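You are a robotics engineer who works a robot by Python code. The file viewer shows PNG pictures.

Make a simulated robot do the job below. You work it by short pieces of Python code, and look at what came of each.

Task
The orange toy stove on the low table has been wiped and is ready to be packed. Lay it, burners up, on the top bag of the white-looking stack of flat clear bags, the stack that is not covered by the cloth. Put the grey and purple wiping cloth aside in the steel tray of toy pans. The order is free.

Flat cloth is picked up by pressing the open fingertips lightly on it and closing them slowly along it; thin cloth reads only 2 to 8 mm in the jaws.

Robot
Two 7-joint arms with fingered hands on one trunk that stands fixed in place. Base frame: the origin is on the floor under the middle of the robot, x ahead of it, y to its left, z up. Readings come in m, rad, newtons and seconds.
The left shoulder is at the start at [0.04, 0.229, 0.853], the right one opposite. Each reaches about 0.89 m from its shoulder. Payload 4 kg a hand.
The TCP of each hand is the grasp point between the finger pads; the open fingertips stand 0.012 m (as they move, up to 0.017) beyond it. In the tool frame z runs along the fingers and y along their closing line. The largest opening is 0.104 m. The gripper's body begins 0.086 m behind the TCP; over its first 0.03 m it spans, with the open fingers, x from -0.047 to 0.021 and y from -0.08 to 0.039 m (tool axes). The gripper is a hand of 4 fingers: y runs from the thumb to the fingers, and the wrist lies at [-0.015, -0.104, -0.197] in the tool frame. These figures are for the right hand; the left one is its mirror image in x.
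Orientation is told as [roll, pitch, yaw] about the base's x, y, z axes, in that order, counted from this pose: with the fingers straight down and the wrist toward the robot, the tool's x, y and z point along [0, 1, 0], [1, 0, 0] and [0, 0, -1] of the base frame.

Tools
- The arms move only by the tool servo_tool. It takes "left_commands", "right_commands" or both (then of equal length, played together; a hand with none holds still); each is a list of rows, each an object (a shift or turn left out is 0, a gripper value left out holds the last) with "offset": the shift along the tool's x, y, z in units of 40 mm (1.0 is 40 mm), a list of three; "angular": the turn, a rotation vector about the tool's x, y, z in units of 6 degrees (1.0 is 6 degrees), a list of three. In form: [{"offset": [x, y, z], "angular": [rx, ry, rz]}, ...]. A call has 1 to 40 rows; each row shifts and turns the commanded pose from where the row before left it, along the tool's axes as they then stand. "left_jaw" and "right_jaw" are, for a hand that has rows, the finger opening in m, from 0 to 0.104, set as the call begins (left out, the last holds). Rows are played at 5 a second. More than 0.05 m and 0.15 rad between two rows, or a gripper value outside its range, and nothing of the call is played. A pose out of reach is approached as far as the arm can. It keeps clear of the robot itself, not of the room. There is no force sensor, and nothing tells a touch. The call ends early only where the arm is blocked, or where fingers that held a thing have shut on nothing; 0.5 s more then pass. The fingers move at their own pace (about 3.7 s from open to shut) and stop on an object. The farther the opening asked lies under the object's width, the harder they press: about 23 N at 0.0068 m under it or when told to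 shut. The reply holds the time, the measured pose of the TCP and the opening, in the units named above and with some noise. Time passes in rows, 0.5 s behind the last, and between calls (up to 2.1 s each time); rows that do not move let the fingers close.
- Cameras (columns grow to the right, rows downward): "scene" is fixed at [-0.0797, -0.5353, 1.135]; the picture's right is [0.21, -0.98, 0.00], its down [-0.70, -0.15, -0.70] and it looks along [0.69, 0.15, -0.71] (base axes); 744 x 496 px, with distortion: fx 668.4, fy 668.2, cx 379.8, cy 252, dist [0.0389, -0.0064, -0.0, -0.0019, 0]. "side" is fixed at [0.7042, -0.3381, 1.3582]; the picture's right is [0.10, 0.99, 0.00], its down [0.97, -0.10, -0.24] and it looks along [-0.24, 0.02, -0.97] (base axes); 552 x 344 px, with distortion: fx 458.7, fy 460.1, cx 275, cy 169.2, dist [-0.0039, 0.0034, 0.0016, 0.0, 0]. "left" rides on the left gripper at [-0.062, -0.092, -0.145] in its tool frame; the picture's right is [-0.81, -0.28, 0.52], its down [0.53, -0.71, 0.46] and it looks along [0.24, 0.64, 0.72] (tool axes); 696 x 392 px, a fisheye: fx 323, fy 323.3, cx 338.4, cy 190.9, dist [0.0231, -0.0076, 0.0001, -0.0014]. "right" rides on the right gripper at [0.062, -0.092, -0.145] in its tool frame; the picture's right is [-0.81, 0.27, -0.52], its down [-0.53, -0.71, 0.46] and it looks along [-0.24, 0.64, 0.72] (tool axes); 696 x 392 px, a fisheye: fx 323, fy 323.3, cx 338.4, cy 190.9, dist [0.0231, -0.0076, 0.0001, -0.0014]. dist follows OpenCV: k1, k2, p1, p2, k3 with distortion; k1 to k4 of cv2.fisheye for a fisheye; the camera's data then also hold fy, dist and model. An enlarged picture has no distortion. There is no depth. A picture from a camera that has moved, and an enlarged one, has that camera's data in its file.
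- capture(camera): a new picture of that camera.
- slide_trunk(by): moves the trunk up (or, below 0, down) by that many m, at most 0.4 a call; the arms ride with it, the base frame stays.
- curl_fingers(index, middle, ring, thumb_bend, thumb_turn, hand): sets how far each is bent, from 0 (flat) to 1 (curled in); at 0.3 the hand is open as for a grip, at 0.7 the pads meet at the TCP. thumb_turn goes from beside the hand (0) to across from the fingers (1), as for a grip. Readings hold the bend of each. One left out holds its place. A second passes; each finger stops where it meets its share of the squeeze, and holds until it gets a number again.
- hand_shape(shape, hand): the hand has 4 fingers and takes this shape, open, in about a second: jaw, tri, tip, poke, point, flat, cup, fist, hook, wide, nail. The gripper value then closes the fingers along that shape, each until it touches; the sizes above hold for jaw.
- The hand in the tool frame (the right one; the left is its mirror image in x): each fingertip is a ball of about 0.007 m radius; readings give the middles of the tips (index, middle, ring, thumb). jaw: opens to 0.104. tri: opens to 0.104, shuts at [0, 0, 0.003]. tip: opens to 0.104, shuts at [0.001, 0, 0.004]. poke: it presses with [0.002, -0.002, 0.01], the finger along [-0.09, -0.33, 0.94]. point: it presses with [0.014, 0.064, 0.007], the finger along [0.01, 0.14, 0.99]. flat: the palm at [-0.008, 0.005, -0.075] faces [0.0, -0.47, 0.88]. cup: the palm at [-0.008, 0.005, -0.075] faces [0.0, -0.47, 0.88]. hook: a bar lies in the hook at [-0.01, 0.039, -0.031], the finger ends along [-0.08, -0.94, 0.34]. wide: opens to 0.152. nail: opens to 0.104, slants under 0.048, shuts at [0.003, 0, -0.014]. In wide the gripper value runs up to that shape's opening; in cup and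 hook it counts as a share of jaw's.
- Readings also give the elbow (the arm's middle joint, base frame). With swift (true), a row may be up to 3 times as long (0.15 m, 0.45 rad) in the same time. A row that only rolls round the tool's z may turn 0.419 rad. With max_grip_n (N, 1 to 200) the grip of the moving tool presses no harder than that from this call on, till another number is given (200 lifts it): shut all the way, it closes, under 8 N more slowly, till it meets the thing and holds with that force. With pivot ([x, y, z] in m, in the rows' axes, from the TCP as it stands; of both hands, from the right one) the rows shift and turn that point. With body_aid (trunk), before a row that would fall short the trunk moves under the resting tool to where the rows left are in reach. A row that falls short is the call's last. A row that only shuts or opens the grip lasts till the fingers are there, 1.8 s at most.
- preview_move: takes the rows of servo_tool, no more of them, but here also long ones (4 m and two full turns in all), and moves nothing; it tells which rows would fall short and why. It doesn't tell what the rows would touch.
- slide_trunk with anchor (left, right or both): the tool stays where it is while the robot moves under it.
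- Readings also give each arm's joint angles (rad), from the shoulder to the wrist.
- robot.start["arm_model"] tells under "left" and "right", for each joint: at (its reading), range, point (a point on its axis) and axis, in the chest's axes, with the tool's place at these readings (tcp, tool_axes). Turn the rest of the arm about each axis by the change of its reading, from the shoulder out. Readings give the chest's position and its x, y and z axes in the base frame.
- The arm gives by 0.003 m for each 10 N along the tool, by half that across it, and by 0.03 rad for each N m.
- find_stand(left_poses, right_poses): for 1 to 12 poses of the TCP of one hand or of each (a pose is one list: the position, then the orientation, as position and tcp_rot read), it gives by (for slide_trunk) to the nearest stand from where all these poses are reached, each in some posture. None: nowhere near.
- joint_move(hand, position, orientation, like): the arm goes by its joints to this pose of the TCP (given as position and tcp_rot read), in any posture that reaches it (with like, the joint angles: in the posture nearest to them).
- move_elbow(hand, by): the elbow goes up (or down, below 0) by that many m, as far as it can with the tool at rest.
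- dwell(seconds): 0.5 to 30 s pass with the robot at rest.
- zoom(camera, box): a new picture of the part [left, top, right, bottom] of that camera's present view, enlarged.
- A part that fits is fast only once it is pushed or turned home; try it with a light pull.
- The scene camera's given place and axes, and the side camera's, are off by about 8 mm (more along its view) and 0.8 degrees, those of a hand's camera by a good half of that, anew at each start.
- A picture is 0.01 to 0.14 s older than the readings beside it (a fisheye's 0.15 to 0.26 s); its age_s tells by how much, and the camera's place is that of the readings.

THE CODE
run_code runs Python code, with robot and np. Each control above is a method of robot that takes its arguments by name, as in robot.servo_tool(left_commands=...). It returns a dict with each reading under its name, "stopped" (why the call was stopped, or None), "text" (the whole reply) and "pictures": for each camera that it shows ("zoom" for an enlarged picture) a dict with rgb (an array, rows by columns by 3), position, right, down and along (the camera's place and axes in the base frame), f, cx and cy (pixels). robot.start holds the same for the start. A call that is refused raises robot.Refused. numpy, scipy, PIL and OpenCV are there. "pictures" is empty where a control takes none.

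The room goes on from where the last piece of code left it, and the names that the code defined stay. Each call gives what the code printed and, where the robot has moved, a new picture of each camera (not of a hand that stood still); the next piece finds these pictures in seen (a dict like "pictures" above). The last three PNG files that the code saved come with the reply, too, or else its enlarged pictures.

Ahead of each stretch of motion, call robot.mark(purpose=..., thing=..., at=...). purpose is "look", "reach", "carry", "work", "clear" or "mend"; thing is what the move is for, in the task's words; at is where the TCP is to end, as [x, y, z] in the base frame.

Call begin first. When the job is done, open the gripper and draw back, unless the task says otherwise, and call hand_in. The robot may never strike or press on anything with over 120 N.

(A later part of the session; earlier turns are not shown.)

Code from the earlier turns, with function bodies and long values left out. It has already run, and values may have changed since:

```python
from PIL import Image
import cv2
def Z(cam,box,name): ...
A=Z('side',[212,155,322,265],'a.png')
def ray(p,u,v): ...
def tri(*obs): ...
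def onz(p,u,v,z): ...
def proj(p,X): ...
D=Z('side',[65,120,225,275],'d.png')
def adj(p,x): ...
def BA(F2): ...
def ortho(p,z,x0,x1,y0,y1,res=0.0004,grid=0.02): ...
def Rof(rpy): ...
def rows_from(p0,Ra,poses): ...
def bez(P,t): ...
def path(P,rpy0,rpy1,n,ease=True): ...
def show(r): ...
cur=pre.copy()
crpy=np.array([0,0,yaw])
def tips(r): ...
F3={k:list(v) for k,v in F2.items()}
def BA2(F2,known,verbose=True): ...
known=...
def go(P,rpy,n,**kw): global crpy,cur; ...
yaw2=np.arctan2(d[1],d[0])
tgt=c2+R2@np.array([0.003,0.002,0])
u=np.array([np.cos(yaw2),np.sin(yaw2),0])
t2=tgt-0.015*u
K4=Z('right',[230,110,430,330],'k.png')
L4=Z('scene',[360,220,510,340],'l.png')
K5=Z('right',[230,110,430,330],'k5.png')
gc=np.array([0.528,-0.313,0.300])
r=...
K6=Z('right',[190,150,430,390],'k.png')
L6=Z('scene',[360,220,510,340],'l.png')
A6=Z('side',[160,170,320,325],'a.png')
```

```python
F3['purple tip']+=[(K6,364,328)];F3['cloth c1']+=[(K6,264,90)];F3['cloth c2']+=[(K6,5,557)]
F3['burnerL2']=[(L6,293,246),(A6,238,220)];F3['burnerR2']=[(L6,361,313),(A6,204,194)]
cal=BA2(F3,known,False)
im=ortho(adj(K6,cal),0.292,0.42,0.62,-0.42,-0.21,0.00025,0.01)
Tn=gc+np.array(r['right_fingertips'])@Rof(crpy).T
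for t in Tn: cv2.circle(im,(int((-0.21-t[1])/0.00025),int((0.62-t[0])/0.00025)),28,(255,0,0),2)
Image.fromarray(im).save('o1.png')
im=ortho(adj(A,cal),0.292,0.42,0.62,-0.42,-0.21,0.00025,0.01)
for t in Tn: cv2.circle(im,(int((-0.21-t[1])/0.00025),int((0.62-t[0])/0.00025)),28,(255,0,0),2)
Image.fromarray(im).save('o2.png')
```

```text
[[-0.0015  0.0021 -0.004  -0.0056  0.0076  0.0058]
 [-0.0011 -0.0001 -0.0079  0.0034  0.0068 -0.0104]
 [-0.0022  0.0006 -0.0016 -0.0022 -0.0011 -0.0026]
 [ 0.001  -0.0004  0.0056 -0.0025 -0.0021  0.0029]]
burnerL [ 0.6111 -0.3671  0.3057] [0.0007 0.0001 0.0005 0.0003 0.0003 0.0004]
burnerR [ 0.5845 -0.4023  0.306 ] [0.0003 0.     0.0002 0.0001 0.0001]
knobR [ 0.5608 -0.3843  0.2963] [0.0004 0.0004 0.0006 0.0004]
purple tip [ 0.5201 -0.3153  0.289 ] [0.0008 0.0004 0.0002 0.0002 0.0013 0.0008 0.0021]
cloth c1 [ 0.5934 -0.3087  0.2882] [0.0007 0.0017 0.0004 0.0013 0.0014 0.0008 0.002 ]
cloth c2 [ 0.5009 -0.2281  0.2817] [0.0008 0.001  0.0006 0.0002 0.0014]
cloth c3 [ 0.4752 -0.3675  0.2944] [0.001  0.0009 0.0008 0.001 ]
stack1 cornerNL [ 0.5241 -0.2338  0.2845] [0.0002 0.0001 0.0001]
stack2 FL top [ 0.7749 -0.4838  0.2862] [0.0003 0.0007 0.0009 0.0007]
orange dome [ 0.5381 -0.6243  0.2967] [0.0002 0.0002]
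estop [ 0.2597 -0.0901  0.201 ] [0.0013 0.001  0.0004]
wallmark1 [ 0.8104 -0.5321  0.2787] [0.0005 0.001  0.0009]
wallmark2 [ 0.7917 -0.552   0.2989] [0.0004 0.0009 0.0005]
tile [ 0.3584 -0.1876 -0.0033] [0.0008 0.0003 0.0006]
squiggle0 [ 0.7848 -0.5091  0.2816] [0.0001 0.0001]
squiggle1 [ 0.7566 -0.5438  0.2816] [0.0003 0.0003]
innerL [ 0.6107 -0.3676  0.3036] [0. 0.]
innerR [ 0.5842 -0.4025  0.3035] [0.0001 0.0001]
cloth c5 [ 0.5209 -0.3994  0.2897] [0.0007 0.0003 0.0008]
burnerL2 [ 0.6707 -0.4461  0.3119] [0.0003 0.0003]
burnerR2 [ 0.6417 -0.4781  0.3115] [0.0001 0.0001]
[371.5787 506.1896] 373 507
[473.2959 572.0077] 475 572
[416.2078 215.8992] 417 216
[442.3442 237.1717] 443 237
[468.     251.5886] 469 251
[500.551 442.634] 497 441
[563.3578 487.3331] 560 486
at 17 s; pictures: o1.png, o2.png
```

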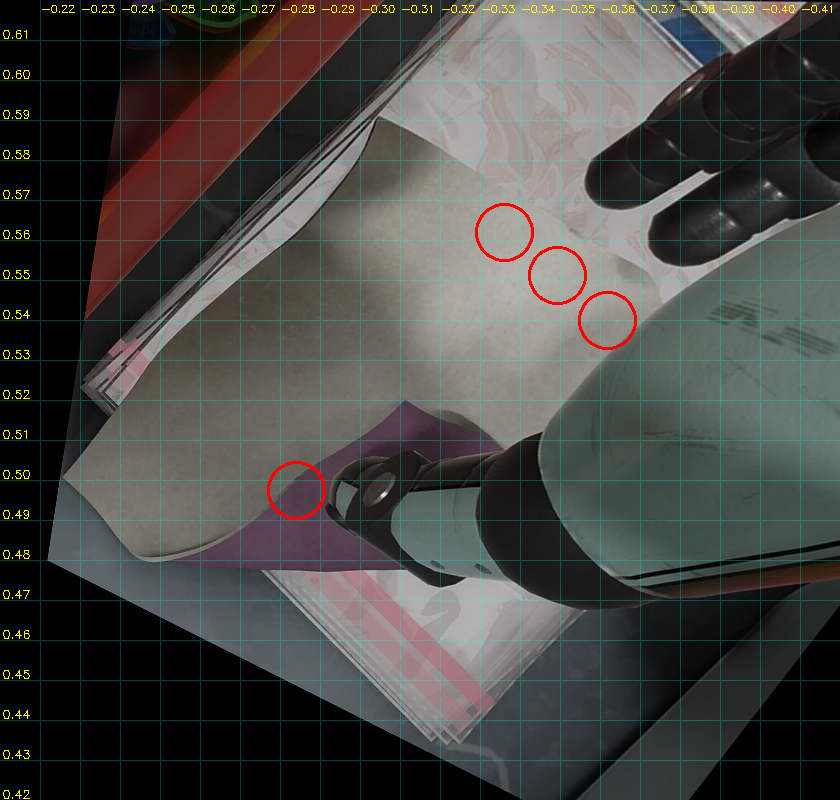

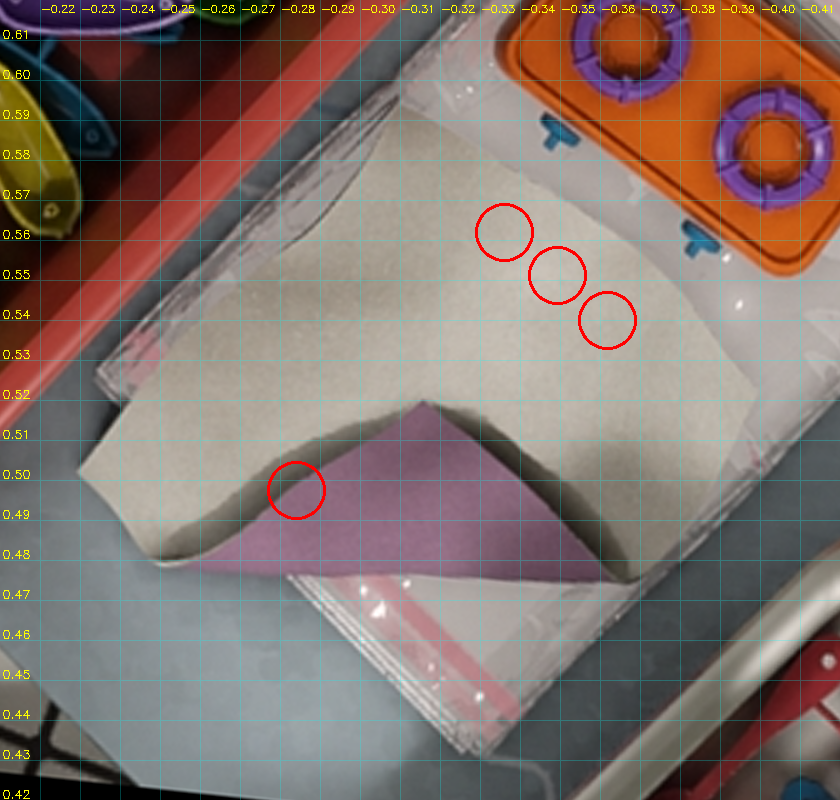

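```python
gc=np.array([0.525,-0.315,0.2975])
robot.mark(purpose='reach',thing='grey and purple wiping cloth',at=gc.tolist())
r=go([gc+[0,0,0.012],gc],crpy,5)
K7=Z('right',[190,150,430,390],'k7.png');K7['cam']='right'
if r['stopped'] is None:
    r=robot.servo_tool(right_commands=[{}]*12,right_jaw=0.0,max_grip_n=7);show(r)
K8=Z('right',[190,150,430,390],'k8.png');K8['cam']='right'
L8=Z('scene',[250,280,410,400],'l.png');L8['cam']='scene'
```

```text
{'stopped': None, 't': 18.5, 'right_position': [0.5224, -0.3158, 0.2993], 'right_tcp_rot': [-0.002, 0.001, -0.745], 'right_width': 0.0673, 'right_fingertips': [[0.0058, 0.0406, 0.0035], [-0.0112, 0.0415, 0.004], [-0.028, 0.0417, 0.0005], [0.0006, -0.0422, 0.0026]], 'right_bend': [0.44, 0.44, 0.44, 0.45, 0.99], 'right_joint angles': [0.138, 0.236, -0.195, 1.508, -0.283, -1.211, 1.014], 'right_elbow': [0.1143, -0.3073, 0.5215]}
k7.png (696, 696, 3) 772.0 438.9 106.3
{'stopped': None, 't': 24.0, 'right_position': [0.5212, -0.3164, 0.3005], 'right_tcp_rot': [0.0, 0.001, -0.745], 'right_width': 0.0, 'right_fingertips': [[0.0066, 0.0046, 0.0044], [-0.0112, 0.0047, 0.005], [-0.0276, -0.0002, 0.0019], [-0.0016, -0.0105, 0.0035]], 'right_bend': [0.69, 0.7, 0.72, 0.7, 1.0], 'right_joint angles': [0.138, 0.237, -0.195, 1.511, -0.281, -1.215, 1.012], 'right_elbow': [0.1143, -0.3073, 0.5215]}
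k8.png (696, 696, 3) 772.0 438.9 106.3
l.png (500, 744, 3) 2791.8 579.0 -117.0
at 24 s; pictures: scene, right, side, k7.png, k8.png, l.png
```

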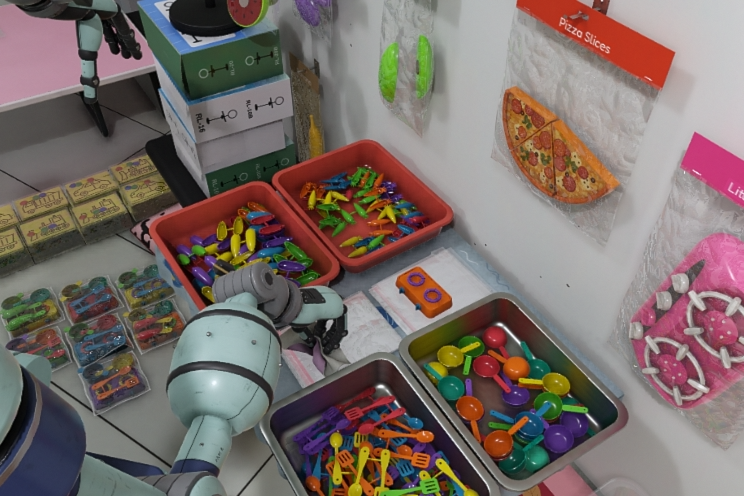

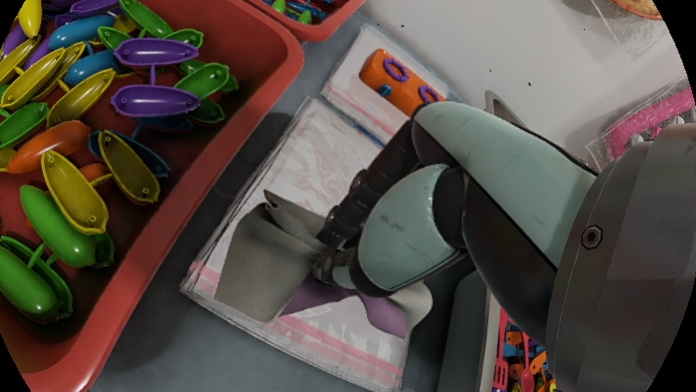

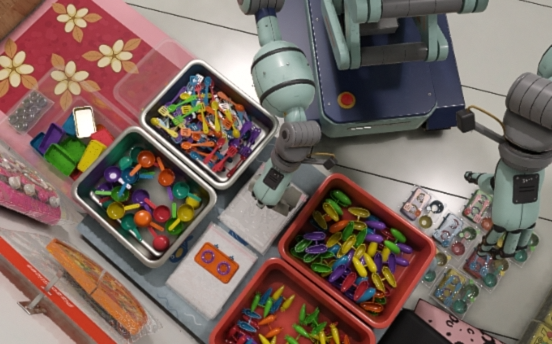

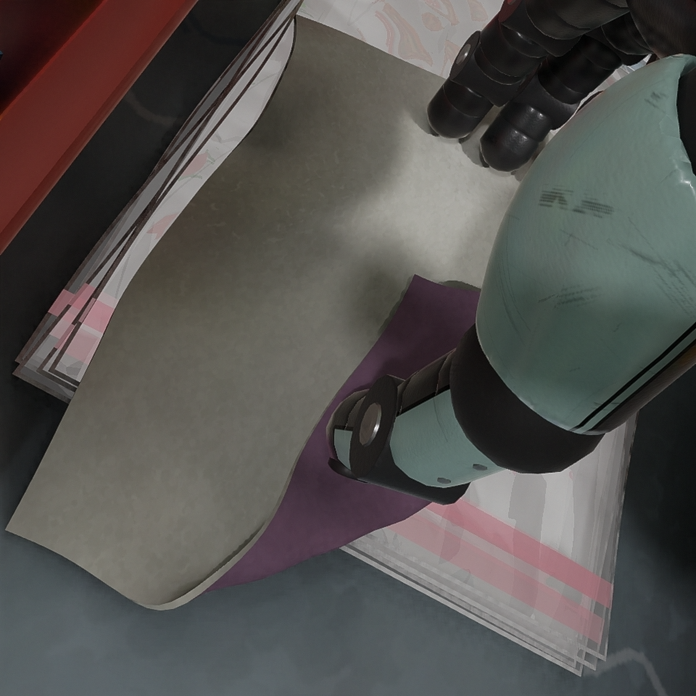

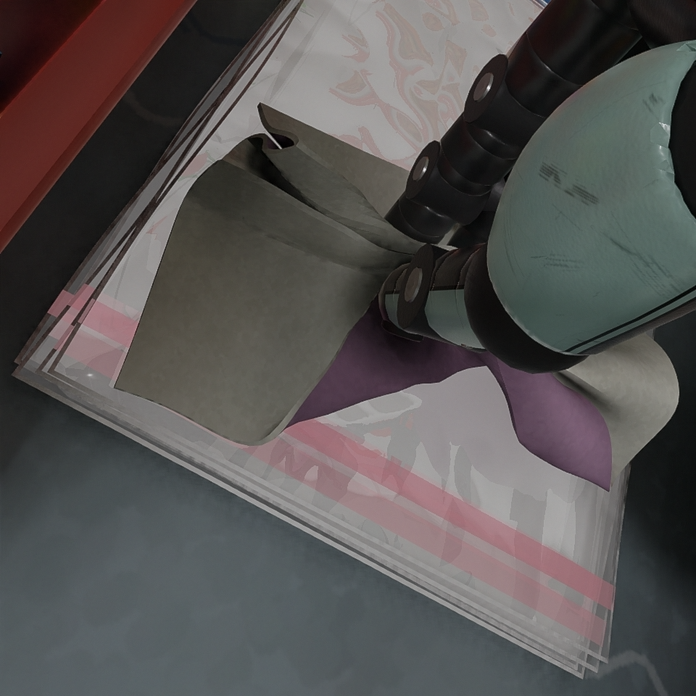

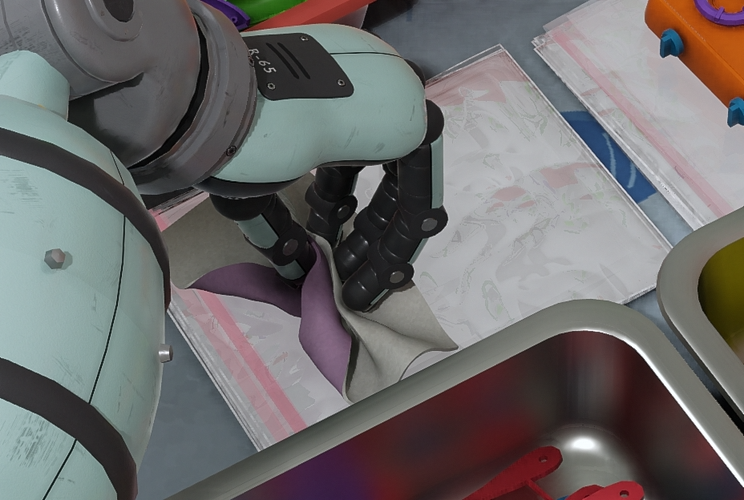

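```python
robot.mark(purpose='carry',thing='grey and purple wiping cloth',at=[0.50,-0.59,0.34])
r=go([cur+[0,0,0.03],cur+[0,0,0.08],[0.522,-0.335,0.42]],crpy,8,max_grip_n=12)
K9=Z('right',[190,150,430,390],'k8.png');K9['cam']='right'
L9=Z('scene',[250,220,440,400],'l.png');L9['cam']='scene'
C9=Z('left',[600,160,696,340],'c.png');C9['cam']='left'
```

```text
{'stopped': None, 't': 26.2, 'right_position': [0.5191, -0.3348, 0.4223], 'right_tcp_rot': [-0.002, 0.002, -0.745], 'right_width': 0.0, 'right_fingertips': [[0.0073, 0.0037, 0.0039], [-0.0112, 0.0047, 0.005], [-0.0276, -0.0002, 0.0019], [-0.0016, -0.0105, 0.0035]], 'right_bend': [0.7, 0.7, 0.72, 0.7, 1.0], 'right_joint angles': [0.171, 0.307, -0.126, 1.84, -0.169, -1.539, 0.864], 'right_elbow': [0.1251, -0.3291, 0.5328]}
k8.png (696, 696, 3) 772.0 438.9 106.3
l.png (500, 744, 3) 1859.9 468.3 89.1
c.png (696, 696, 3) 301.1 50.2 50.2
at 26 s; pictures: scene, right, side, k8.png, l.png, c.png
```

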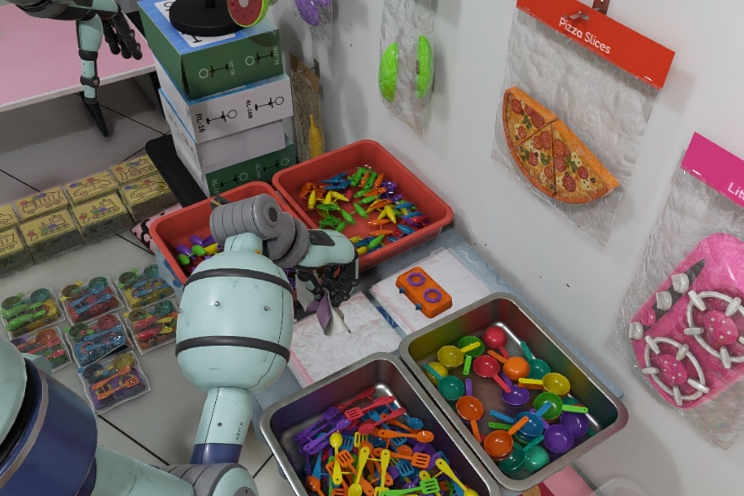

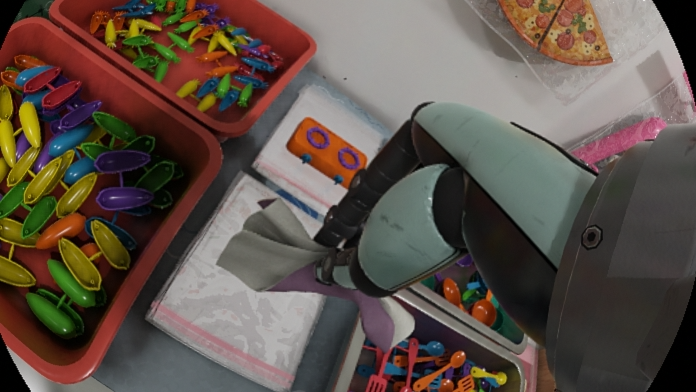

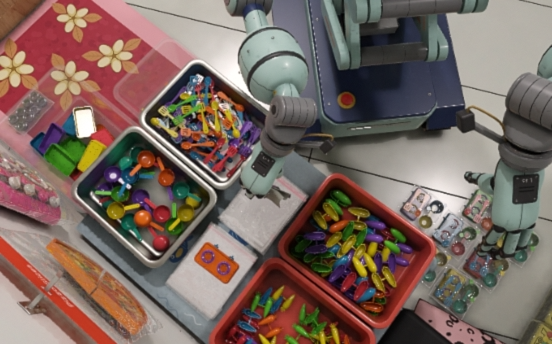

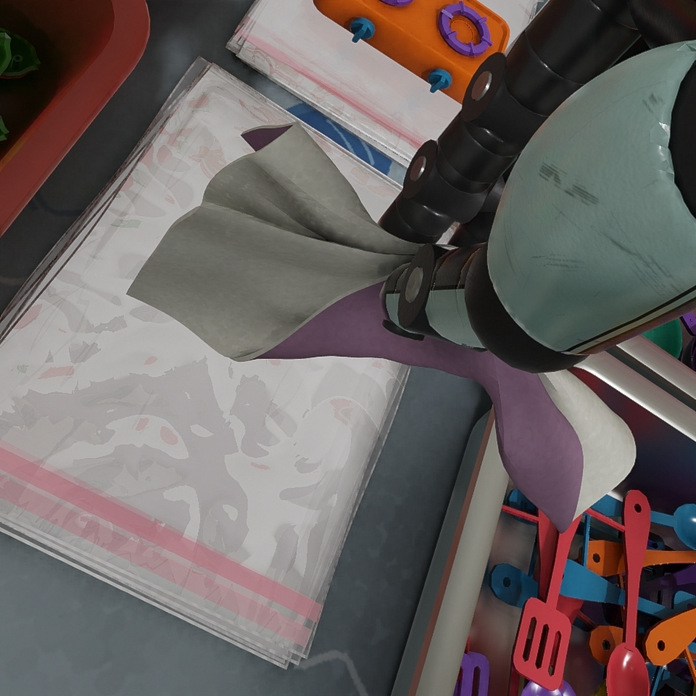

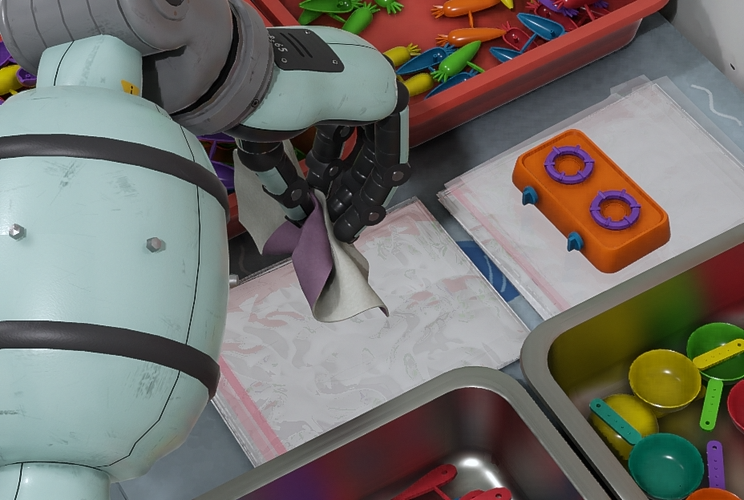

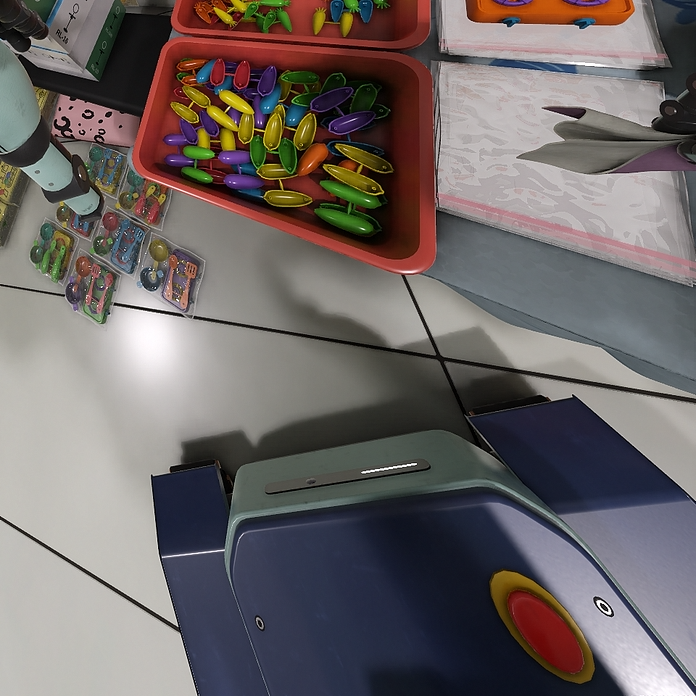

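```python
Rn=Rof(r['right_tcp_rot']);pn=np.array(r['right_position'])
for ob in ([(K9,127,294),(C9,516,157)],[(K9,242,133),(C9,542,108)],[(K9,562,533),(L9,312,309)]):
    X,e=tri(*[(adj(p,cal),a,b) for p,a,b in ob]);print(X,e,Rn.T@(X-pn))
dp=np.array([0.503,-0.590,0.324])
im=ortho(adj(D,cal),0.335,0.32,0.66,-0.78,-0.43,0.0005,0.02)
for t in [[0.08,0.04,0],[0.08,-0.04,0],[-0.08,0.04,0],[-0.08,-0.04,0],[0,0,0]]:
    t=dp+Rn@np.array(t);cv2.circle(im,(int((-0.43-t[1])/0.0005),int((0.66-t[0])/0.0005)),8,(255,255,255),2)
Image.fromarray(im).save('o1.png')
Pc=[[0.518,-0.45,0.44],[dp[0],dp[1],0.44],[dp[0],dp[1],0.40],dp]
ps=path([cur]+Pc,crpy,crpy,16);print(np.array([p for p,_ in ps]))
print(robot.preview_move(right_commands=rows_from(cur,Rof(crpy),ps))['text'])
```

```text
[ 0.5403 -0.2843  0.3617] [0. 0.] [ 0.0516 -0.0185  0.0606]
[ 0.5635 -0.3076  0.3999] [0.0007 0.0007] [0.0502 0.0143 0.0222]
[ 0.4554 -0.3488  0.4117] [0.0009 0.0009] [-0.0535 -0.0373  0.0107]
[[ 0.5213 -0.3521  0.4228]
 [ 0.5203 -0.3743  0.4258]
 [ 0.5187 -0.4006  0.4286]
 [ 0.5168 -0.4296  0.4307]
 [ 0.5146 -0.4597  0.4314]
 [ 0.5123 -0.489   0.4304]
 [ 0.51   -0.5159  0.4271]
 [ 0.5079 -0.5391  0.4215]
 [ 0.5062 -0.5576  0.4134]
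 [ 0.5049 -0.5712  0.403 ]
 [ 0.504  -0.5804  0.3906]
 [ 0.5034 -0.5858  0.3767]
 [ 0.5031 -0.5886  0.3623]
 [ 0.503  -0.5897  0.348 ]
 [ 0.503  -0.59    0.3349]
 [ 0.503  -0.59    0.324 ]]
every row is in reach
right fingertips at the last pose, as now bent (base frame): [[0.508, -0.588, 0.321], [0.497, -0.602, 0.32], [0.482, -0.612, 0.324], [0.492, -0.584, 0.321]]
at 26 s; pictures: scene, side, o1.png
```

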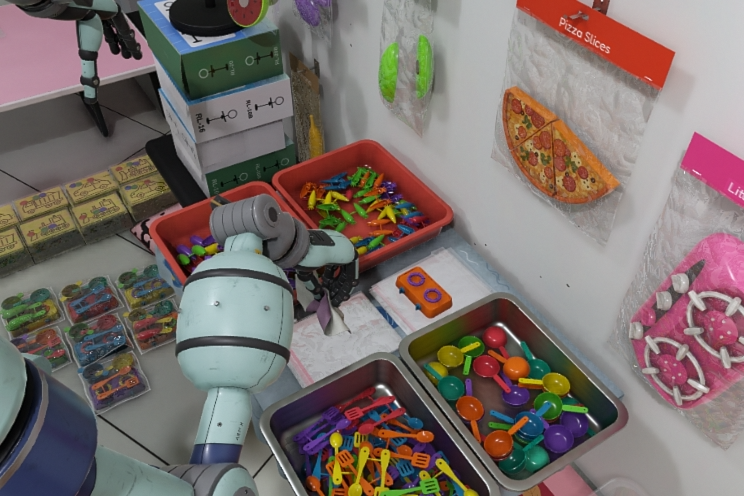

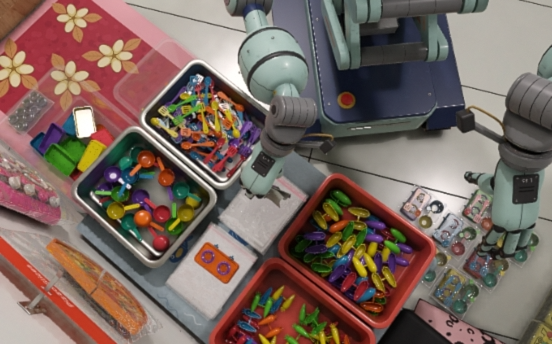

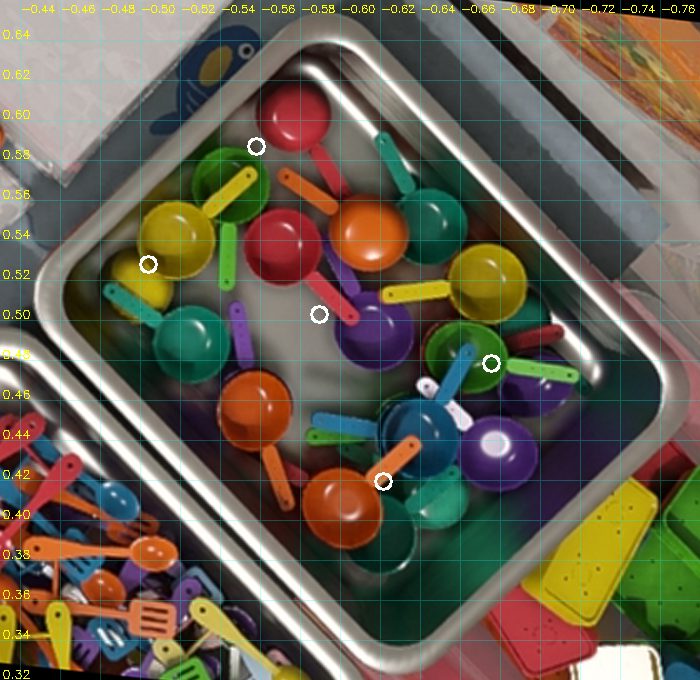

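```python
dp=np.array([0.501,-0.597,0.328])
robot.mark(purpose='carry',thing='grey and purple wiping cloth',at=dp.tolist())
r=go([[0.52,-0.46,0.44],[0.515,-0.59,0.455],[0.511,-0.587,0.395],dp],crpy,17)
K10=Z('right',[170,130,450,392],'k8.png');K10['cam']='right'
E10=Z('scene',[390,285,635,495],'e.png');E10['cam']='scene'
D10=Z('side',[65,120,225,275],'d.png');D10['cam']='side'
```

```text
{'stopped': None, 't': 29.9, 'right_position': [0.4974, -0.5973, 0.3284], 'right_tcp_rot': [-0.002, 0.002, -0.745], 'right_width': 0.0, 'right_fingertips': [[0.0073, 0.0037, 0.0039], [-0.0112, 0.0047, 0.005], [-0.028, -0.0009, 0.0003], [-0.0016, -0.0105, 0.0035]], 'right_bend': [0.7, 0.7, 0.72, 0.7, 1.0], 'right_joint angles': [0.148, 0.576, 0.183, 1.23, 0.225, -0.932, 0.522], 'right_elbow': [0.1126, -0.4235, 0.5761]}
k8.png (696, 696, 3) 646.1 429.1 159.2
e.png (500, 744, 3) 1599.5 55.4 -78.7
d.png (347, 552, 3) 1028.3 567.5 110.4
at 30 s; pictures: scene, right, side, k8.png, e.png, d.png
```

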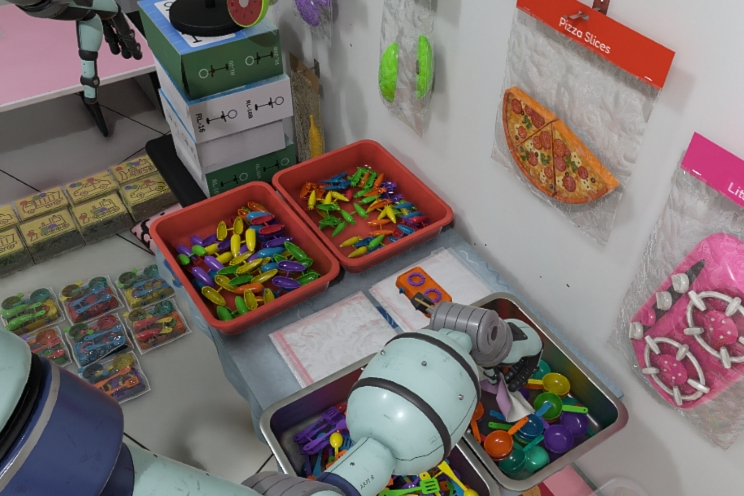

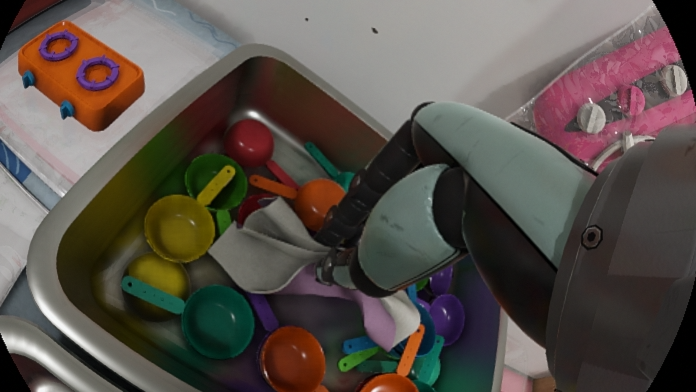

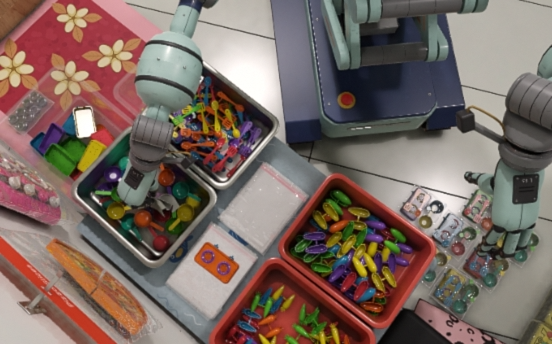

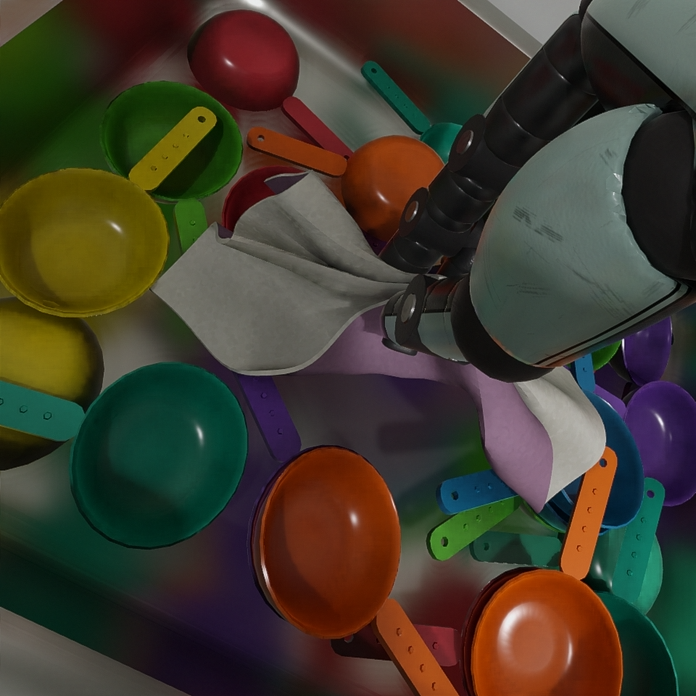

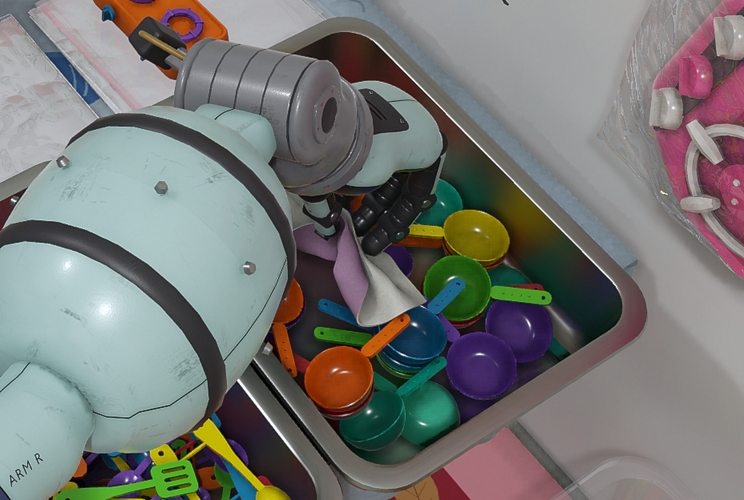

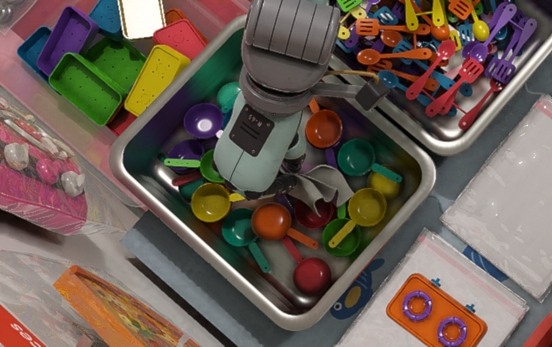

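```python
robot.mark(purpose='clear',thing='grey and purple wiping cloth',at=[0.40,-0.47,0.50])
r=robot.servo_tool(right_commands=[{}],right_jaw=0.05);show(r)
K11=Z('right',[170,130,450,392],'k8.png');K11['cam']='right'
E11=Z('scene',[390,285,635,495],'e.png');E11['cam']='scene'
```

```text
{'stopped': None, 't': 31.2, 'right_position': [0.4974, -0.5974, 0.3289], 'right_tcp_rot': [-0.002, 0.002, -0.745], 'right_width': 0.0493, 'right_fingertips': [[0.0062, 0.0327, 0.004], [-0.0112, 0.0313, 0.004], [-0.0276, 0.033, 0.0011], [0.0004, -0.0324, 0.0028]], 'right_bend': [0.5, 0.51, 0.5, 0.51, 1.0], 'right_joint angles': [0.148, 0.576, 0.183, 1.232, 0.225, -0.932, 0.524], 'right_elbow': [0.1126, -0.4235, 0.5761]}
k8.png (696, 696, 3) 646.1 429.1 159.2
e.png (500, 744, 3) 1599.5 55.4 -78.7
at 31 s; pictures: scene, right, side, k8.png, e.png
```

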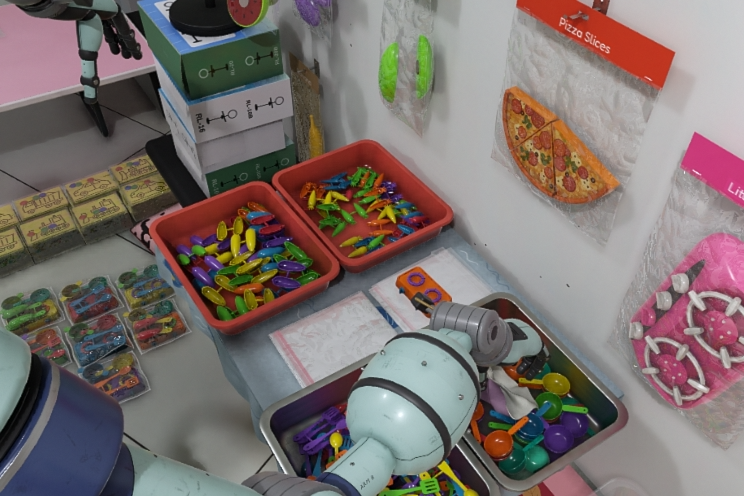

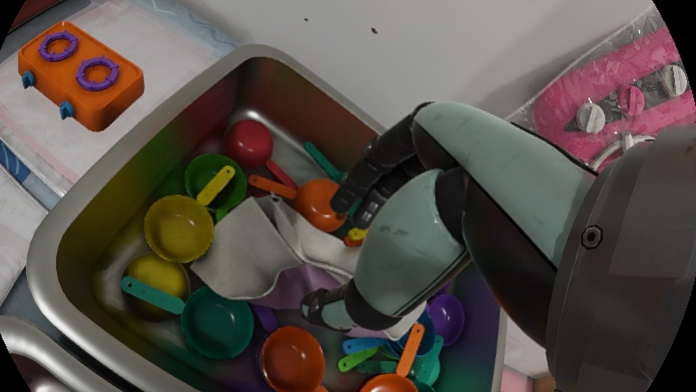

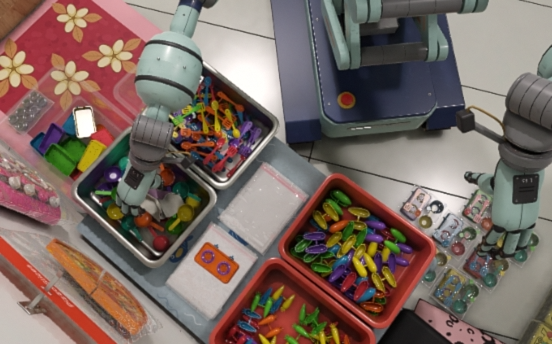

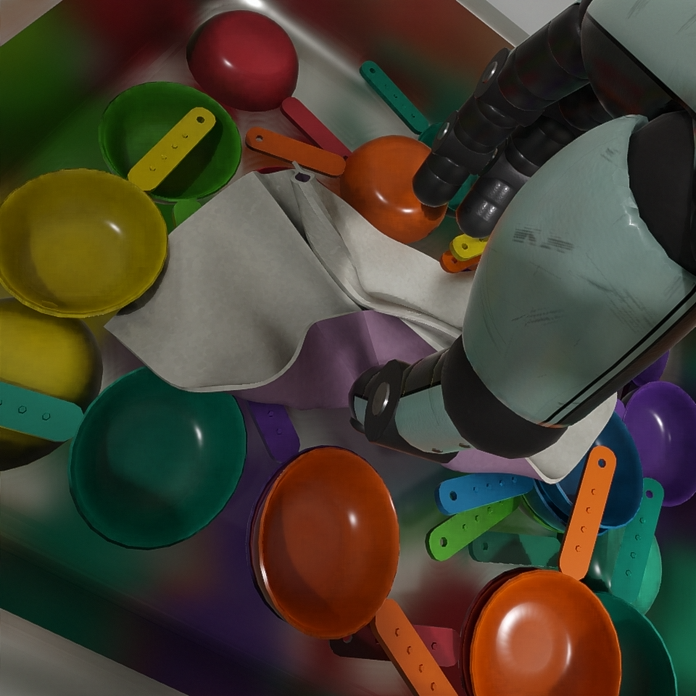

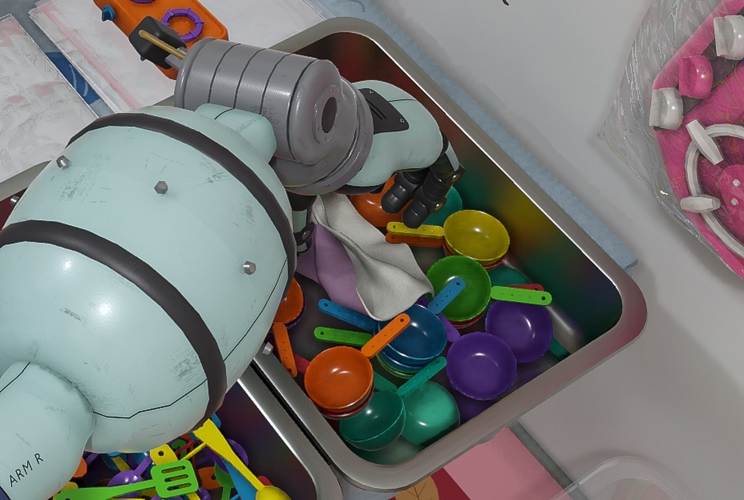

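```python
end=np.array([0.40,-0.39,0.49])
Pc=[cur+[0,0,0.10],cur+[-0.01,0.02,0.16],end]
pv=robot.preview_move(right_commands=rows_from(cur,Rof(crpy),path([cur]+Pc,crpy,[0,0,-0.45],13)))['text'];print(pv)
if 'every row is in reach' in pv:
    robot.mark(purpose='clear',thing='grey and purple wiping cloth',at=end.tolist())
    r=go(Pc,[0,0,-0.45],13,right_jaw=0.104)
E12=Z('scene',[350,235,635,495],'e.png')
D12=Z('side',[65,120,320,325],'d.png')
G12=Z('side',[160,218,265,323],'g.png')
```

```text
every row is in reach
right fingertips at the last pose, as now bent (base frame): [[0.429, -0.399, 0.487], [0.422, -0.414, 0.487], [0.415, -0.43, 0.49], [0.368, -0.376, 0.488]]
{'stopped': None, 't': 34.3, 'right_position': [0.3986, -0.388, 0.4929], 'right_tcp_rot': [-0.001, -0.002, -0.449], 'right_width': 0.1029, 'right_fingertips': [[0.0063, 0.0538, 0.0037], [-0.0115, 0.0591, 0.0031], [-0.028, 0.059, 0.0009], [0.0005, -0.0581, 0.0018]], 'right_bend': [0.33, 0.3, 0.3, 0.33, 0.97], 'right_joint angles': [-0.225, 0.581, 0.18, 2.318, 0.265, -1.538, 0.651], 'right_elbow': [0.0068, -0.4225, 0.5662]}
e.png (500, 744, 3) 1291.8 154.9 32.9
d.png (347, 552, 3) 777.7 415.9 83.4
g.png (347, 552, 3) 1521.0 483.1 -161.3
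at 34 s; pictures: scene, right, side, e.png, d.png, g.png
```

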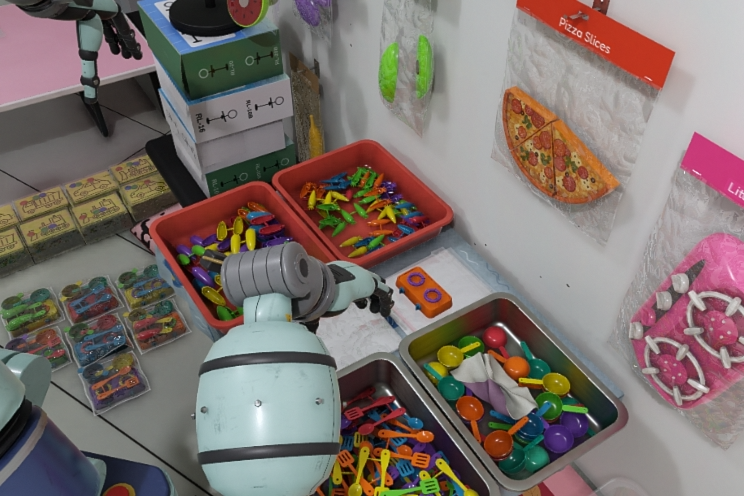

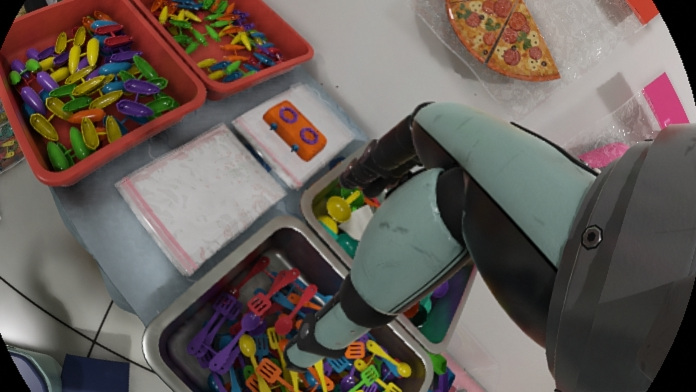

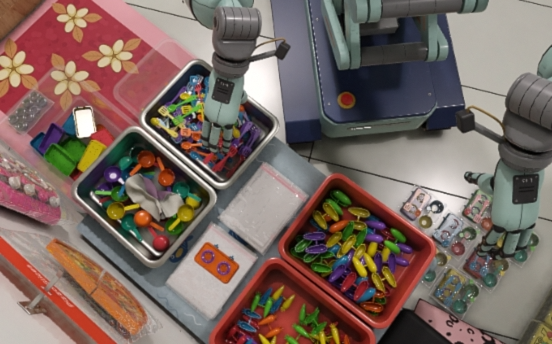

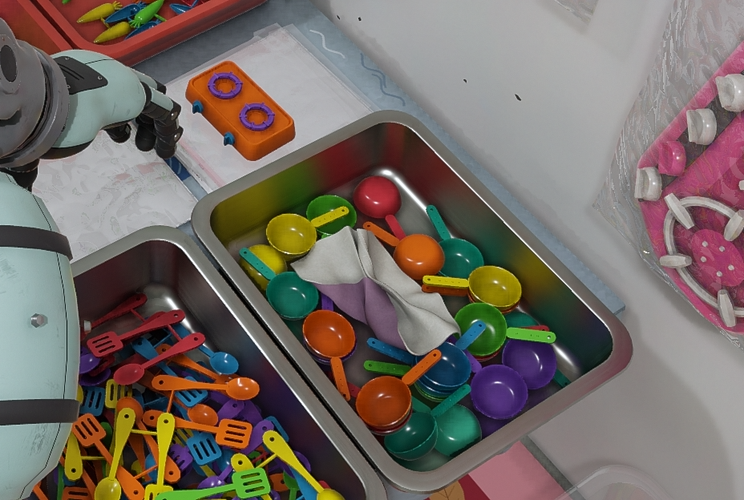

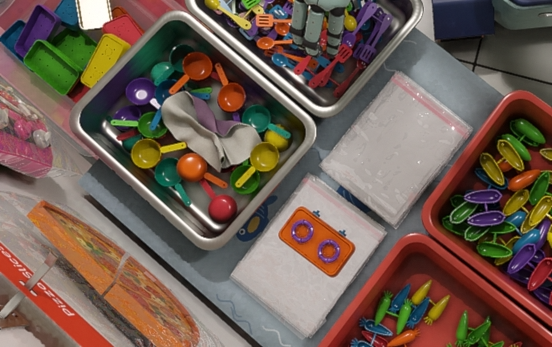

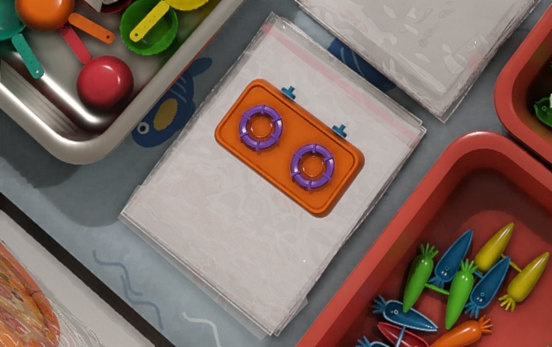

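Request:
hand_in()

```text
Handed in.
```

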